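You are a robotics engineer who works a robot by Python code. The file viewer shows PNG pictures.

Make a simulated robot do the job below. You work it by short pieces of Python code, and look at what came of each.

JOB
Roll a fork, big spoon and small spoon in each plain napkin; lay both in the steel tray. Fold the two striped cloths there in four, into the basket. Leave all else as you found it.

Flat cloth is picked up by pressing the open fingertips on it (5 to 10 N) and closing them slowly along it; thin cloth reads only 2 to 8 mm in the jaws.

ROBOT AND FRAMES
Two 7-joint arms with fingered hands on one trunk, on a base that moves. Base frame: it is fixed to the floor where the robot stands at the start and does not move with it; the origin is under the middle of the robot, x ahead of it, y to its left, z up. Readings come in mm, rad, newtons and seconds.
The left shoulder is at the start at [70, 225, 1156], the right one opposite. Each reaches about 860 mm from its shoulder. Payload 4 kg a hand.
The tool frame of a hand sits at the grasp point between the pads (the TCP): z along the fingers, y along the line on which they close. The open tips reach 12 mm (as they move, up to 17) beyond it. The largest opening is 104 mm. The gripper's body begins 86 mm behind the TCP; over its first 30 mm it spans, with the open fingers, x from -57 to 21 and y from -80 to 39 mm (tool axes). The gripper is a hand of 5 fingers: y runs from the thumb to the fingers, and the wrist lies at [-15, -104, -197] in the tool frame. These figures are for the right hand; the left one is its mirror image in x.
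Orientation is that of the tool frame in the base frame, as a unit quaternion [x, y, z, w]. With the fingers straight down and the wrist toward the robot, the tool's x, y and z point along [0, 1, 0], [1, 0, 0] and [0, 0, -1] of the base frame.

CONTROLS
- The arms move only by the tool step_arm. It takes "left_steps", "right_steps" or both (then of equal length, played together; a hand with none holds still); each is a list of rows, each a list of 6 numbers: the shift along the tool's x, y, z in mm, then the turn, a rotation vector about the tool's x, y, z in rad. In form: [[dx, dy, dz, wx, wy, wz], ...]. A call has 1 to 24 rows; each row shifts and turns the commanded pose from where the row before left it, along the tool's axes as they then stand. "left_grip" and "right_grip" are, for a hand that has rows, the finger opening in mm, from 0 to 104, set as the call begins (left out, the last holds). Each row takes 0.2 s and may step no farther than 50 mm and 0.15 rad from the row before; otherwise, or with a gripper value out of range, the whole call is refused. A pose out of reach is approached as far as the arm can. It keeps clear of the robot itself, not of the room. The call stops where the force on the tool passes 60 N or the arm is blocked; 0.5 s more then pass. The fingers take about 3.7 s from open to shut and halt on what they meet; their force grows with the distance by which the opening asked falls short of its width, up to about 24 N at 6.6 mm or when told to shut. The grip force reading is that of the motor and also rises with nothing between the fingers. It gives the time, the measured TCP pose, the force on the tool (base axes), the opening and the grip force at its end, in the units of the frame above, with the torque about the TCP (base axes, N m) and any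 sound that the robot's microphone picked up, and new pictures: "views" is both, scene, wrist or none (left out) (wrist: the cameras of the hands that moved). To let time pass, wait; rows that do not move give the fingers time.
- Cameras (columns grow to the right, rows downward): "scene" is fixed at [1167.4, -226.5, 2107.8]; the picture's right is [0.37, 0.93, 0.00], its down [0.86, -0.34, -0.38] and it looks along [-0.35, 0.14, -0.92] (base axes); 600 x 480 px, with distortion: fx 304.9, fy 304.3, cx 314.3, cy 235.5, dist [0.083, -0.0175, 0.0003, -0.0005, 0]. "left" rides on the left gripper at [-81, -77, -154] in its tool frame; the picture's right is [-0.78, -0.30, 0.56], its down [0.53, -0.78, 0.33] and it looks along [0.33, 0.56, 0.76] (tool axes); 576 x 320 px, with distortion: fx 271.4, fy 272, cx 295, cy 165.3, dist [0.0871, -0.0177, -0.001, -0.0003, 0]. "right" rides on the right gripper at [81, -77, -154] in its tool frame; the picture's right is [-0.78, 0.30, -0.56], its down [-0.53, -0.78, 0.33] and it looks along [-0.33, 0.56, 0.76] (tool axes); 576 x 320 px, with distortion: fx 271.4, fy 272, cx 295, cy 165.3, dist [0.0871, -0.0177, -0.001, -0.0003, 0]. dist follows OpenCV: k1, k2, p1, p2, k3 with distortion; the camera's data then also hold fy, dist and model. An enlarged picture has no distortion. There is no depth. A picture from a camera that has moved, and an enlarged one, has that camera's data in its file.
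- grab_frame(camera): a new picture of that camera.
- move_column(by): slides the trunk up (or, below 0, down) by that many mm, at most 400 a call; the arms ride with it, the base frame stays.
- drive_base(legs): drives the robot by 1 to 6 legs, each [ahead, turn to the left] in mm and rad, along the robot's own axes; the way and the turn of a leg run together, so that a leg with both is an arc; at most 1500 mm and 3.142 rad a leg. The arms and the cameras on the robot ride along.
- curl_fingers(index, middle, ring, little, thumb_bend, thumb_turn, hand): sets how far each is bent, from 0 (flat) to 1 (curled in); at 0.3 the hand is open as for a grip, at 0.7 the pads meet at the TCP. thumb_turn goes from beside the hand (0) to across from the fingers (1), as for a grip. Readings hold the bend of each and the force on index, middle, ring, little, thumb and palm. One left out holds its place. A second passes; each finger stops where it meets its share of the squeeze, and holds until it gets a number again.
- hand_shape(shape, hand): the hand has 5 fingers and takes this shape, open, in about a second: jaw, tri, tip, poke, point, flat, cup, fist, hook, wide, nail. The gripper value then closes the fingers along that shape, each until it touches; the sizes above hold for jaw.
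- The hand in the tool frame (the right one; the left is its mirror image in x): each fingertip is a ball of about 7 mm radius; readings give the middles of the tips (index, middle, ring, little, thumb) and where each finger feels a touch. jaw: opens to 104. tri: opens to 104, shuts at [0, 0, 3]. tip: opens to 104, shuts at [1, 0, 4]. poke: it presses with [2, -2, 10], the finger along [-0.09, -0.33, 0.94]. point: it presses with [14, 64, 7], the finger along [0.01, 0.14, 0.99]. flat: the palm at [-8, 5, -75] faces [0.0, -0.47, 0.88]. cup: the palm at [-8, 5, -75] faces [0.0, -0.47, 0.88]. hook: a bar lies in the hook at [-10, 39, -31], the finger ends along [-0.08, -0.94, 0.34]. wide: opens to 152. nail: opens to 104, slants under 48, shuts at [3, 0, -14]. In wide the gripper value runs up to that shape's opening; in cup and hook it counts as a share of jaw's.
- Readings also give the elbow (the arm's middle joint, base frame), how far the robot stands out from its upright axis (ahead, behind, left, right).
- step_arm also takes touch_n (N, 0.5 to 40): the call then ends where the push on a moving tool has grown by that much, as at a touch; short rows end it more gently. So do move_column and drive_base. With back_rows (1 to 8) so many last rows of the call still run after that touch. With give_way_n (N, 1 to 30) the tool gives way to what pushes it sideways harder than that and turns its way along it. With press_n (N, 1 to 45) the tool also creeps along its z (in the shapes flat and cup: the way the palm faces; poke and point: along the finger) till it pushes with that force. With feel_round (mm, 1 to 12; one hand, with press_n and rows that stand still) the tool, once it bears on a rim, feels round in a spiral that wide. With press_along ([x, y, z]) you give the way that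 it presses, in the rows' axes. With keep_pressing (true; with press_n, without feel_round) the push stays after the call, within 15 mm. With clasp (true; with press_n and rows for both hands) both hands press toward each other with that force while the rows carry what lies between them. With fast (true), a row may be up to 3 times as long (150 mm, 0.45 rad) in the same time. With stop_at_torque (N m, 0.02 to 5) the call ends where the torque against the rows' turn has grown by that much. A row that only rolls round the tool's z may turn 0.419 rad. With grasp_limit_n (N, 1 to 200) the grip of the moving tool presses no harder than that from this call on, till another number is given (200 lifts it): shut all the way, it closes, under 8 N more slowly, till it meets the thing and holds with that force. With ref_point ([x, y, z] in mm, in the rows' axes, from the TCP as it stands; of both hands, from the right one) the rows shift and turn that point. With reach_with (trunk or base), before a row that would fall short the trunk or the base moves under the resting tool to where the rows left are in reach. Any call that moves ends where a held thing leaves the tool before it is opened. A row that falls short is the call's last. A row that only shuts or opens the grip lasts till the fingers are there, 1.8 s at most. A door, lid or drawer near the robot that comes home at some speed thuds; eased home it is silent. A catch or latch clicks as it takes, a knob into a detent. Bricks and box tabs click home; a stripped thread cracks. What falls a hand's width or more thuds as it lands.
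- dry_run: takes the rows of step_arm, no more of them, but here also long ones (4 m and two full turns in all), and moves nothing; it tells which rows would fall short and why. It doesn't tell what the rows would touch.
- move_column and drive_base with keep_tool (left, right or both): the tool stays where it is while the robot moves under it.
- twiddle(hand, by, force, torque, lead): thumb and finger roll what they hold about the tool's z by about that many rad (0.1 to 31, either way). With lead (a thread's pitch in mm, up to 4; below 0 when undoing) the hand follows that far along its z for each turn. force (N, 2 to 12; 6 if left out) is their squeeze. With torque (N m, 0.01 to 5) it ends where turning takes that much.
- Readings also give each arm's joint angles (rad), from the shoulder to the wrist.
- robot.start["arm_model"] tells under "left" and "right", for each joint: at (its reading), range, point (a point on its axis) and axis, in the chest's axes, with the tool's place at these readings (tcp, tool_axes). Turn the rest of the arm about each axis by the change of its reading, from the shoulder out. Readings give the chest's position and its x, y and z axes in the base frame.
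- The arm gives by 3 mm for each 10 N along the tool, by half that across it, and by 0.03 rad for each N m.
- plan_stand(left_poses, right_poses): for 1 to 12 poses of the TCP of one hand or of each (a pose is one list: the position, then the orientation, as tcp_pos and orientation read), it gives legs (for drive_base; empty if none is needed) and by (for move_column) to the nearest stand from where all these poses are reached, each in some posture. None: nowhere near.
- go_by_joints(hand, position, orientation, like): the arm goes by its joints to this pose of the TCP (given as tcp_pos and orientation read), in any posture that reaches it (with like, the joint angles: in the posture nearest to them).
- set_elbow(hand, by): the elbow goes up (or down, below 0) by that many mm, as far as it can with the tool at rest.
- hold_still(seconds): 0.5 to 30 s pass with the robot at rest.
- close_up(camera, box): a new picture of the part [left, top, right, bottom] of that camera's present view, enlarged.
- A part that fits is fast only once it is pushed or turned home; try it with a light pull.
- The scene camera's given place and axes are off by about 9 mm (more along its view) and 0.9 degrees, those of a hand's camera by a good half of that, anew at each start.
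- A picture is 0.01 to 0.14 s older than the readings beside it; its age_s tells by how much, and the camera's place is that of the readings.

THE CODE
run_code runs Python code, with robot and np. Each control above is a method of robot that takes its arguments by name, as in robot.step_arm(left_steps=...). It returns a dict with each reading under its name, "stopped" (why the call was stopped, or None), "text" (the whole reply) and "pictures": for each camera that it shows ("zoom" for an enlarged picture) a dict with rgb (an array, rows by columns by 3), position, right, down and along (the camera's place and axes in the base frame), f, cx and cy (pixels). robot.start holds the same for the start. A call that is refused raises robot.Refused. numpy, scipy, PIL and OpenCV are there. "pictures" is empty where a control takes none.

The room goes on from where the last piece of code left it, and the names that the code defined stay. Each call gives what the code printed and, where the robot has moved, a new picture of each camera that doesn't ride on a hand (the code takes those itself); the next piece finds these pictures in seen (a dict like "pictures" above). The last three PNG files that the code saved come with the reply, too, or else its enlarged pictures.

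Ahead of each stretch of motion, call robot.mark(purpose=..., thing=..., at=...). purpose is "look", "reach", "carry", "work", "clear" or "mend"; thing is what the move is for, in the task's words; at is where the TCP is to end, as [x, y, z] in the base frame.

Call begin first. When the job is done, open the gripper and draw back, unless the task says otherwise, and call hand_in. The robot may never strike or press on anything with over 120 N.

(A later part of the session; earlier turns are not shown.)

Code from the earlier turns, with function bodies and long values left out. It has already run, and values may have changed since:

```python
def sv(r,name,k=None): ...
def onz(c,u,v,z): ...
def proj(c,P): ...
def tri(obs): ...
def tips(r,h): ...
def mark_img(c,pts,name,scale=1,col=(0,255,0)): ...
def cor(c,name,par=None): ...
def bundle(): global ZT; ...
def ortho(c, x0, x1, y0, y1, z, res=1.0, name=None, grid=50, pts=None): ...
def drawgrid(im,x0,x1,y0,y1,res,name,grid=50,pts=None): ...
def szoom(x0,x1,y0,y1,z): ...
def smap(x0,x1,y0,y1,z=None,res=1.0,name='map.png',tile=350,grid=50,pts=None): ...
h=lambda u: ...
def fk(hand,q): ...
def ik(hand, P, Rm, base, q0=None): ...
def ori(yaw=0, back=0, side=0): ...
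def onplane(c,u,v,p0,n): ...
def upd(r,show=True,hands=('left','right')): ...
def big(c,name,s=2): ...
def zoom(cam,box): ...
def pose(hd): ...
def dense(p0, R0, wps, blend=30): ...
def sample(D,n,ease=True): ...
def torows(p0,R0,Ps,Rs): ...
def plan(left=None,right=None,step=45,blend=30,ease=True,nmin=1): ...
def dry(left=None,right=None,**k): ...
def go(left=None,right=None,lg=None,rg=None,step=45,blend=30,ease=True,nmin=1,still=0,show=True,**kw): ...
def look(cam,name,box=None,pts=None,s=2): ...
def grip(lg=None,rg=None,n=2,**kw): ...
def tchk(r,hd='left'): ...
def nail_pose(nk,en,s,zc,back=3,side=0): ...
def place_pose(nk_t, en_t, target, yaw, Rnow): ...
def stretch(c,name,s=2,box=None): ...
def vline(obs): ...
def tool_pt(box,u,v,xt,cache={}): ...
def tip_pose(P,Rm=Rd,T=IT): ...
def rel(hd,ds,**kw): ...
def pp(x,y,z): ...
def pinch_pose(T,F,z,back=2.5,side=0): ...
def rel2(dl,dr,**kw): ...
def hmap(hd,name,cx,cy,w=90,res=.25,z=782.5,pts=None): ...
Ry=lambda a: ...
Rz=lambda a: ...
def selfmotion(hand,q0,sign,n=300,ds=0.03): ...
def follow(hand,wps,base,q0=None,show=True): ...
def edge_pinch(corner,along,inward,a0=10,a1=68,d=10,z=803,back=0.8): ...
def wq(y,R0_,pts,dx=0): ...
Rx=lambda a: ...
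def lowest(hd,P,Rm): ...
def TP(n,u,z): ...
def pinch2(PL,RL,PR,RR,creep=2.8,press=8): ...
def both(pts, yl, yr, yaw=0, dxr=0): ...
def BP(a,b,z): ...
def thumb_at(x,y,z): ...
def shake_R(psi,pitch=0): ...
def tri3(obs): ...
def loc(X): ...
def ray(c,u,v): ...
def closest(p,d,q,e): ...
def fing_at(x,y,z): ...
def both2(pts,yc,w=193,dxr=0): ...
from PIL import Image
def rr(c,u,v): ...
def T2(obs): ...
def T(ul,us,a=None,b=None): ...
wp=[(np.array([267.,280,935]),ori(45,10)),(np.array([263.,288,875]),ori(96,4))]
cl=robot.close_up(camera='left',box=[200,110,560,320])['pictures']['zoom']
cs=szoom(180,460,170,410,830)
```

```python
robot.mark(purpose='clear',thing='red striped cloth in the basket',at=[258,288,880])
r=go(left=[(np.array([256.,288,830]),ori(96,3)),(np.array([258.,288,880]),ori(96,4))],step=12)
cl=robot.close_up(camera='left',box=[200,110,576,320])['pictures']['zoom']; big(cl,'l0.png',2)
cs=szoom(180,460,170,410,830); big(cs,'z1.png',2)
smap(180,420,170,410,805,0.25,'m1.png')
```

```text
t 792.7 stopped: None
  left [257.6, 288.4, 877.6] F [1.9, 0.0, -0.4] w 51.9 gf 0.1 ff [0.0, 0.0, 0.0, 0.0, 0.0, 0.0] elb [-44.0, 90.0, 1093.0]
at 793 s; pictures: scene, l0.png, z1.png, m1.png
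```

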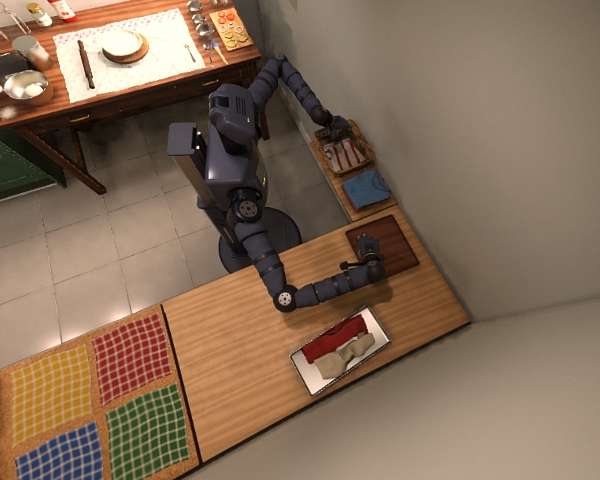

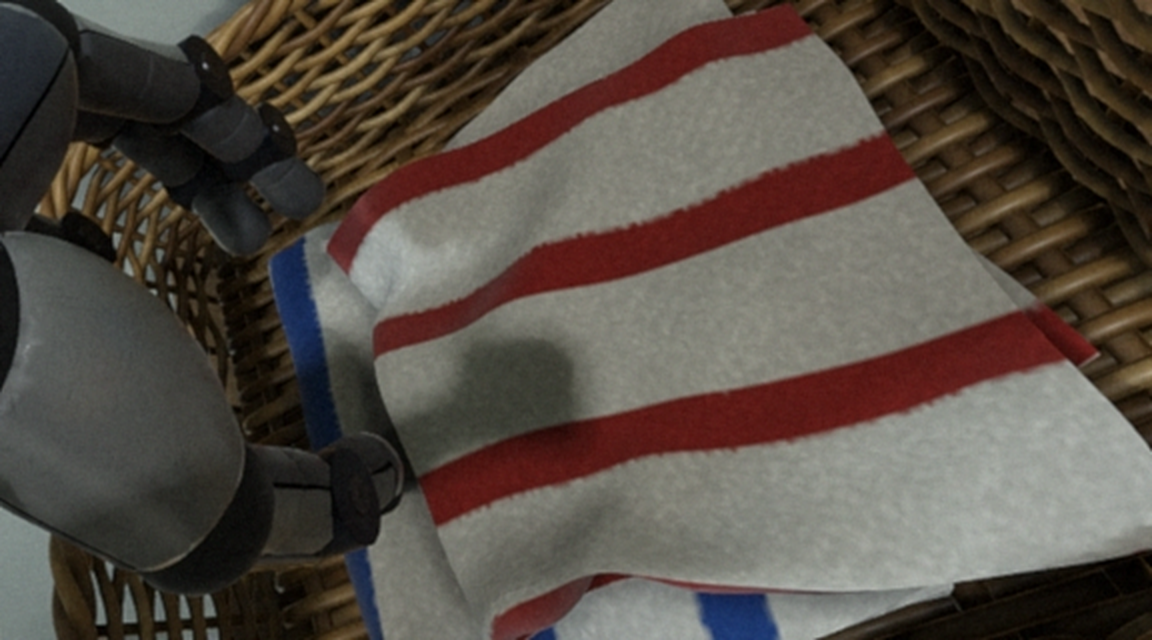

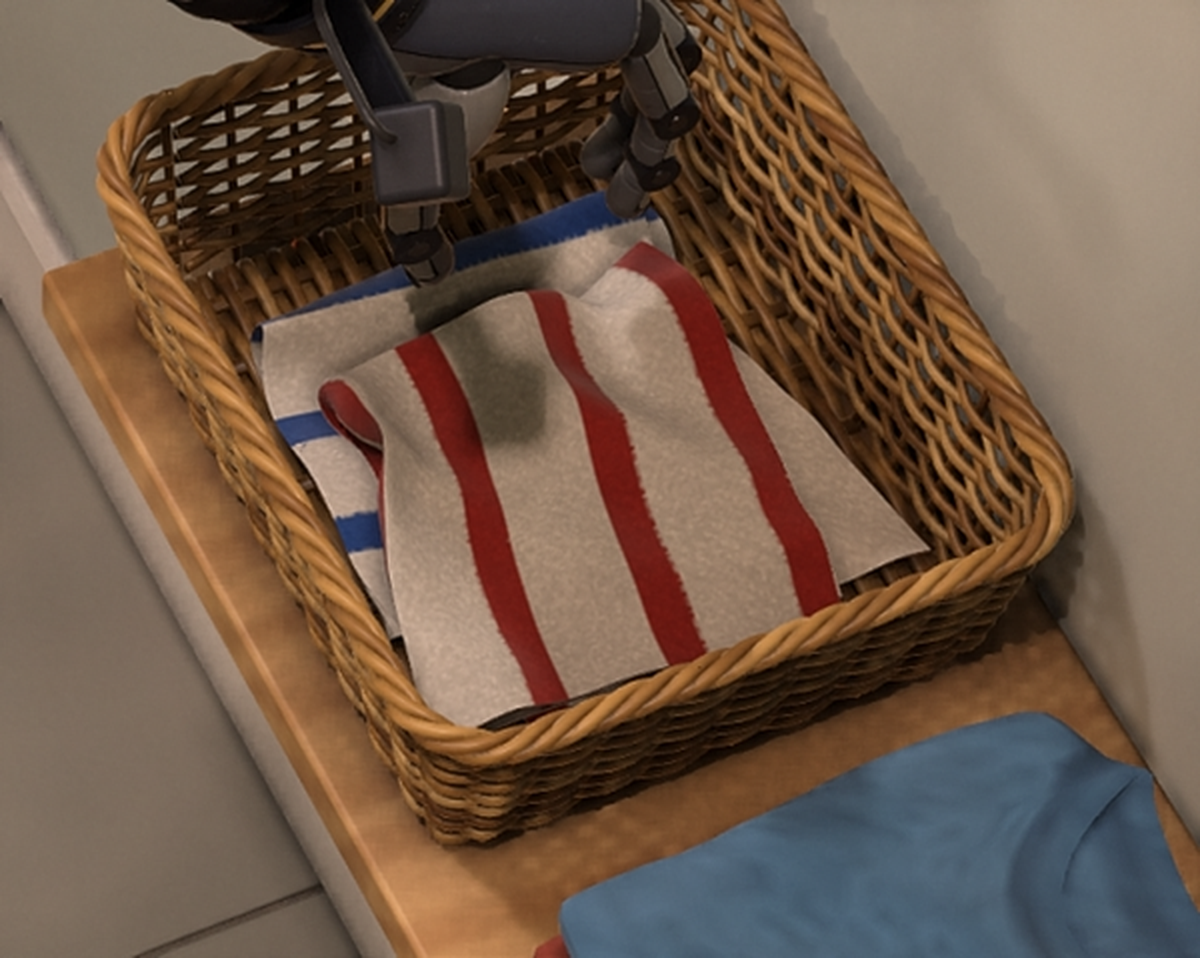

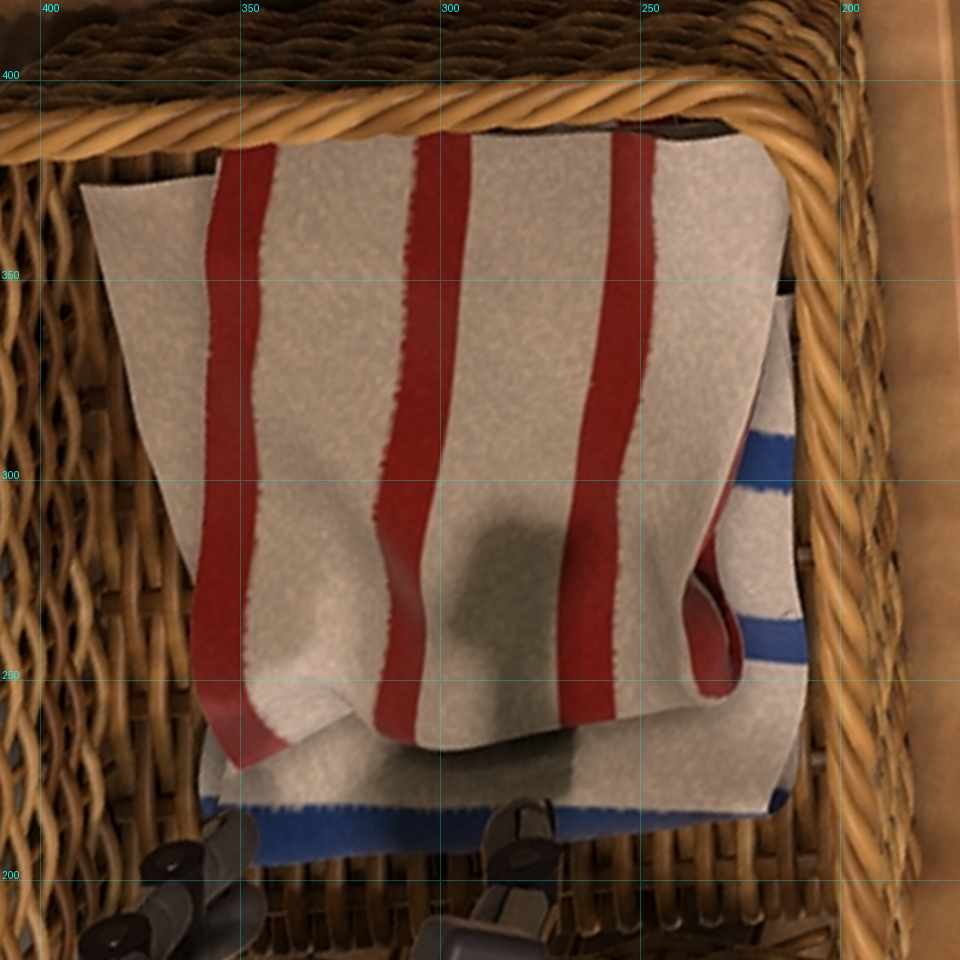

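```python
cl2=cor(cl,'left'); cc=cor(cs,'scene')
print('mid crest',T((378,338),(546,293)))
print('s1 crest',T((428,500),(415,341)))
print('far crest',T((330,250),(643,243)))
print('near corner',T((497,630),(330,385)))
print('mid bump',T((545,258),(606,408)))
print('s3 bump',T((400,190),(688,300)))
print('edge', T((597,578),(381,455)))
for nm,u in [('lower near corner',(1098,356)),('upper far corner',(795,7)),('s1 free',(1055,340))]:
    p,d=rr(cl2,u[0]/2,u[1]/2); print(nm,np.round(p+d*(794-p[2])/d[2]))
c=szoom(1020,1300,-260,100,790); big(c,'z2.png',2)
```

```text
mid crest (array([243., 309., 814.]), [0.0, 0.0])
s1 crest (array([245., 262., 811.]), [0.1, 0.1])
far crest (array([227., 352., 802.]), [0.6, 0.6])
near corner (array([255., 228., 815.]), [0.8, 0.8])
mid bump (array([301., 304., 826.]), [0.2, 0.2])
s3 bump (array([264., 350., 816.]), [0.5, 0.5])
edge (array([281., 234., 809.]), [0.8, 0.8])
lower near corner [391. 248. 794.]
upper far corner [384. 356. 794.]
s1 free [387. 254. 794.]
at 793 s; pictures: z2.png
```

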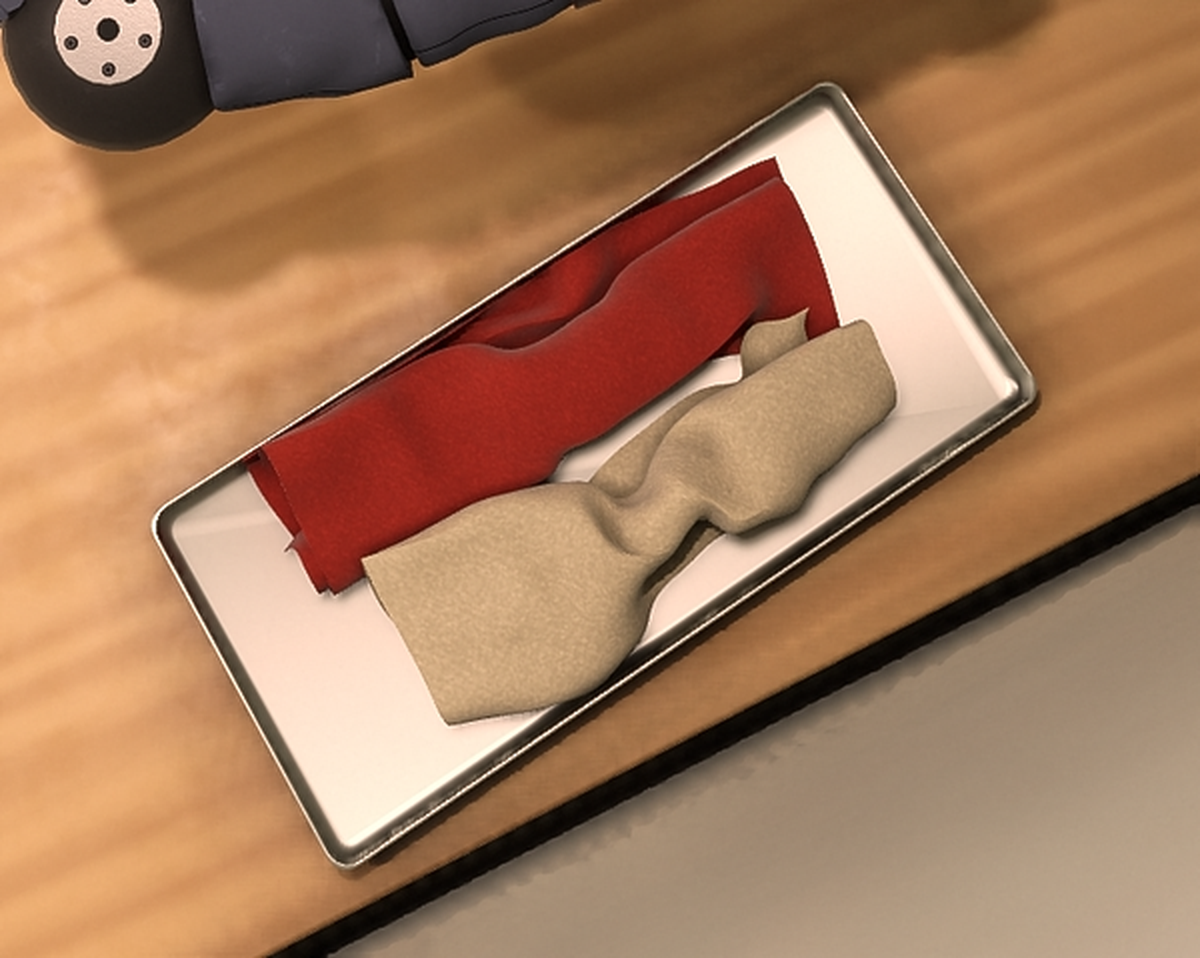

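```python
wp=[(np.array([258.,285,940]),ori(96,5)),(np.array([255.,265,1030]),ori(90,10))]
d=dry(left=wp)
robot.mark(purpose='clear',thing='basket with the folded cloths',at=[255,265,1030])
r=go(left=wp,lg=80,step=25)
cs=szoom(150,700,130,440,830); big(cs,'z1.png',2)
s0=robot.start['pictures']['scene']['rgb']; s1=robot.grab_frame(camera='scene')['pictures']['scene']['rgb']
Image.fromarray(np.hstack([s0,s1])).resize((1920,768),Image.LANCZOS).save('cmp.png')
look('left','l1.png')
```

```text
5 rows; every row is in reach
left fingertips at the last pose, as now bent (base frame): [[265.0, 298.0, 1032.0], [247.0, 298.0, 1032.0], [231.0, 248.0, 1083.0], [219.0, 246.0, 1090.0], [257.0, 232.0, 1021.0]]
t 794.9 stopped: None
  left [255.4, 264.3, 1030.5] F [0.5, -0.3, -1.5] w 77.4 gf 0.1 ff [0.0, 0.1, 0.0, 0.1, 0.0, 0.0] elb [-57.0, 75.0, 1137.0]
at 795 s; pictures: scene, z1.png, cmp.png, l1.png
```

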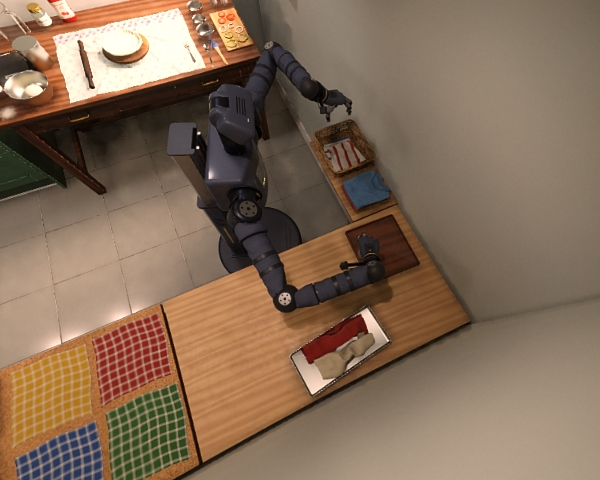

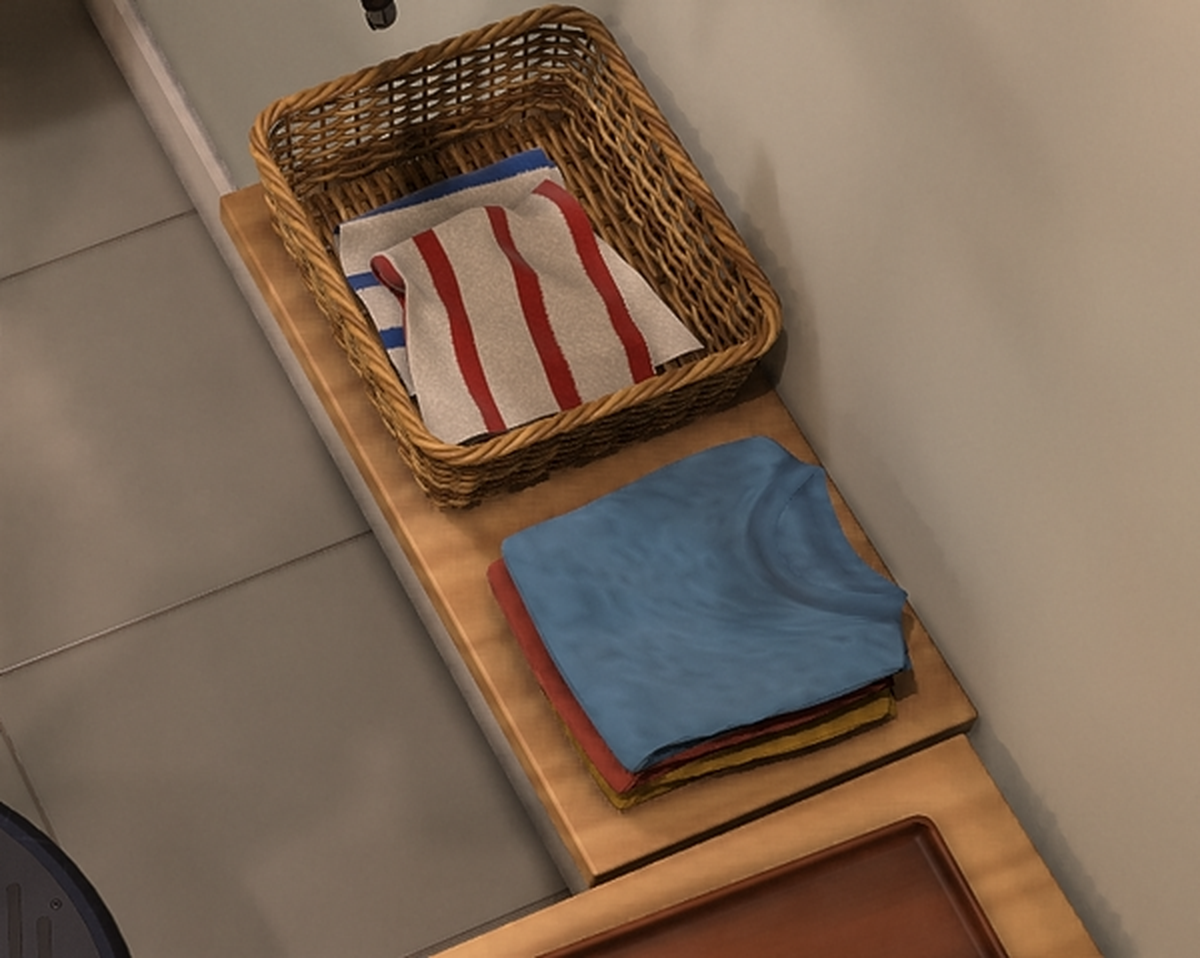

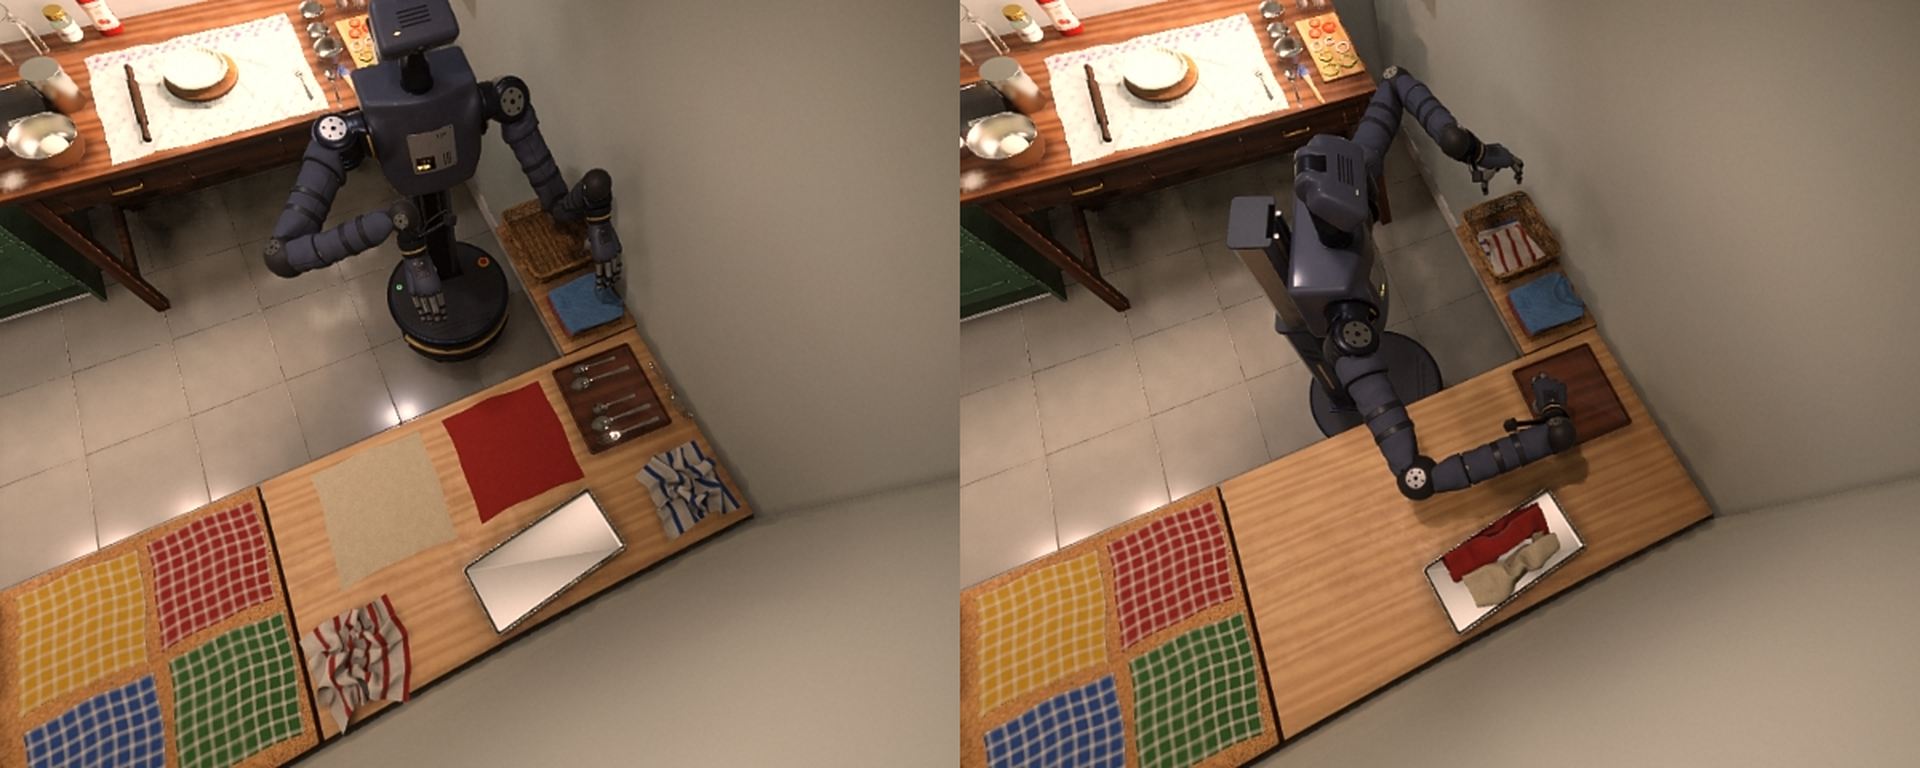

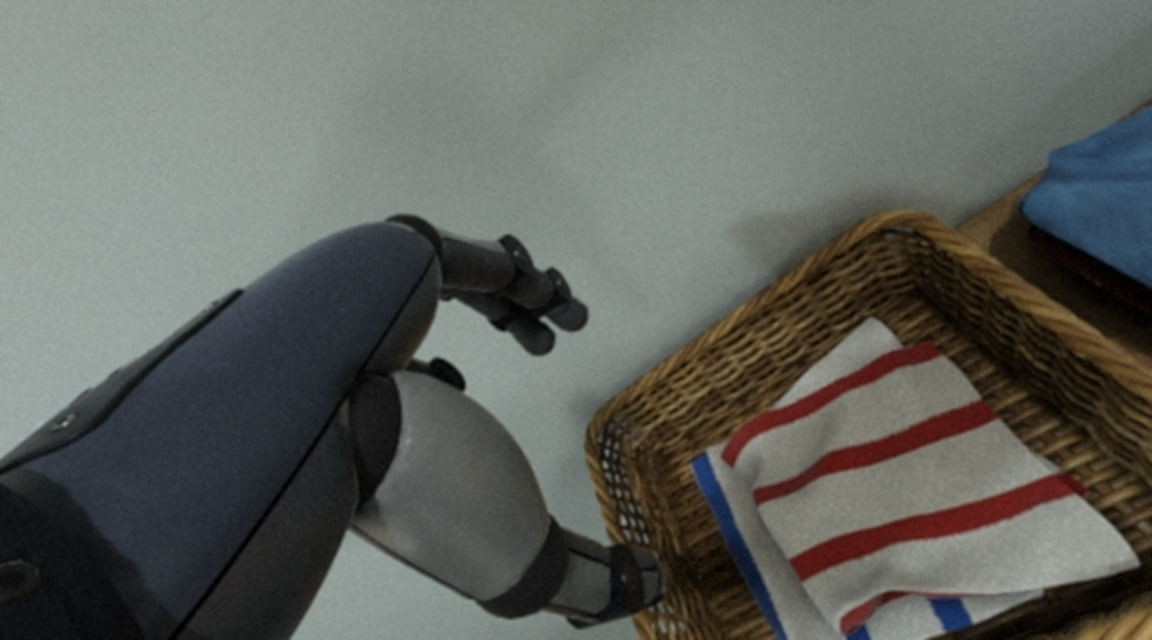

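```python
a=Image.fromarray(s0[200:340,330:480]).resize((900,840),Image.BICUBIC); b=Image.fromarray(s1[200:340,330:480]).resize((900,840),Image.BICUBIC)
Image.fromarray(np.hstack([np.array(a),np.array(b)])).save('cmp.png')
c=szoom(680,1250,100,470,790); big(c,'z2.png',2)
look('right','r1.png')
```

```text
at 795 s; pictures: cmp.png, z2.png, r1.png
```

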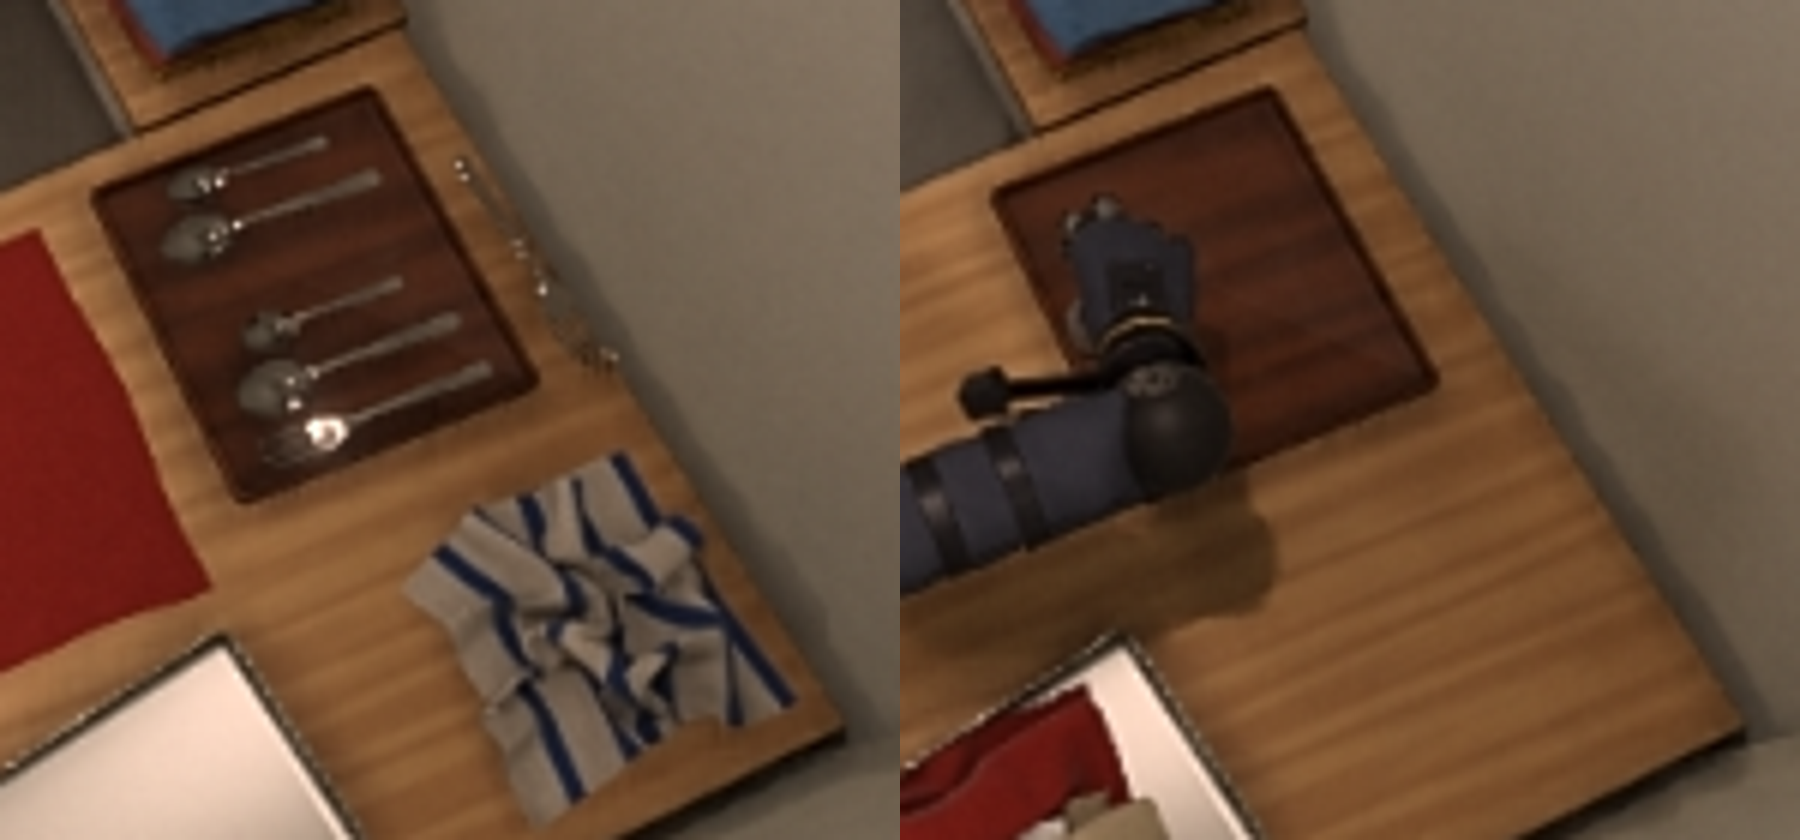

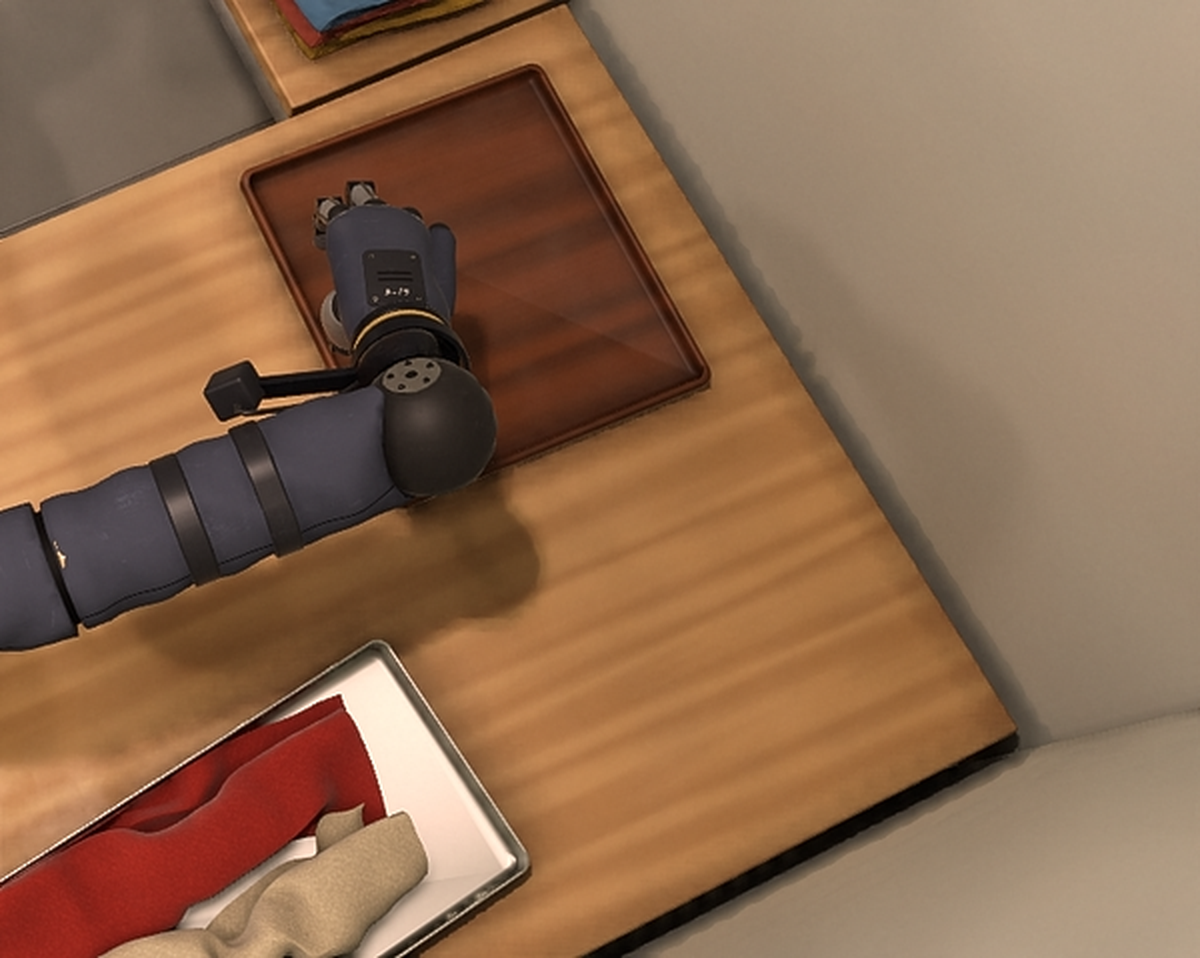

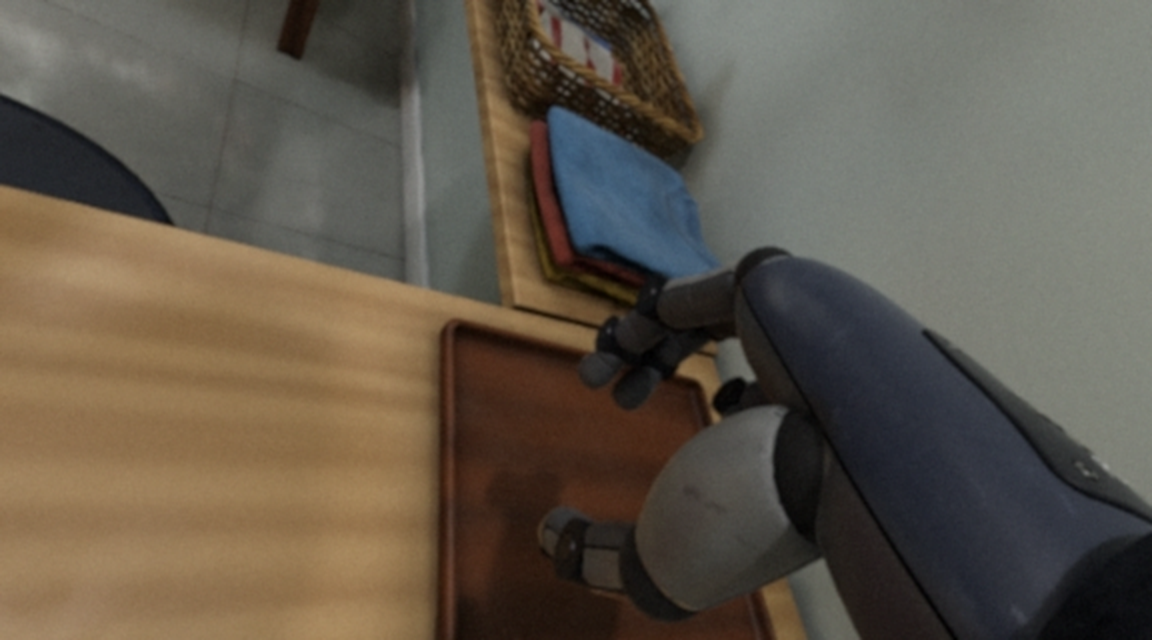

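Request:
hand_in()

```text
Handed in.
```

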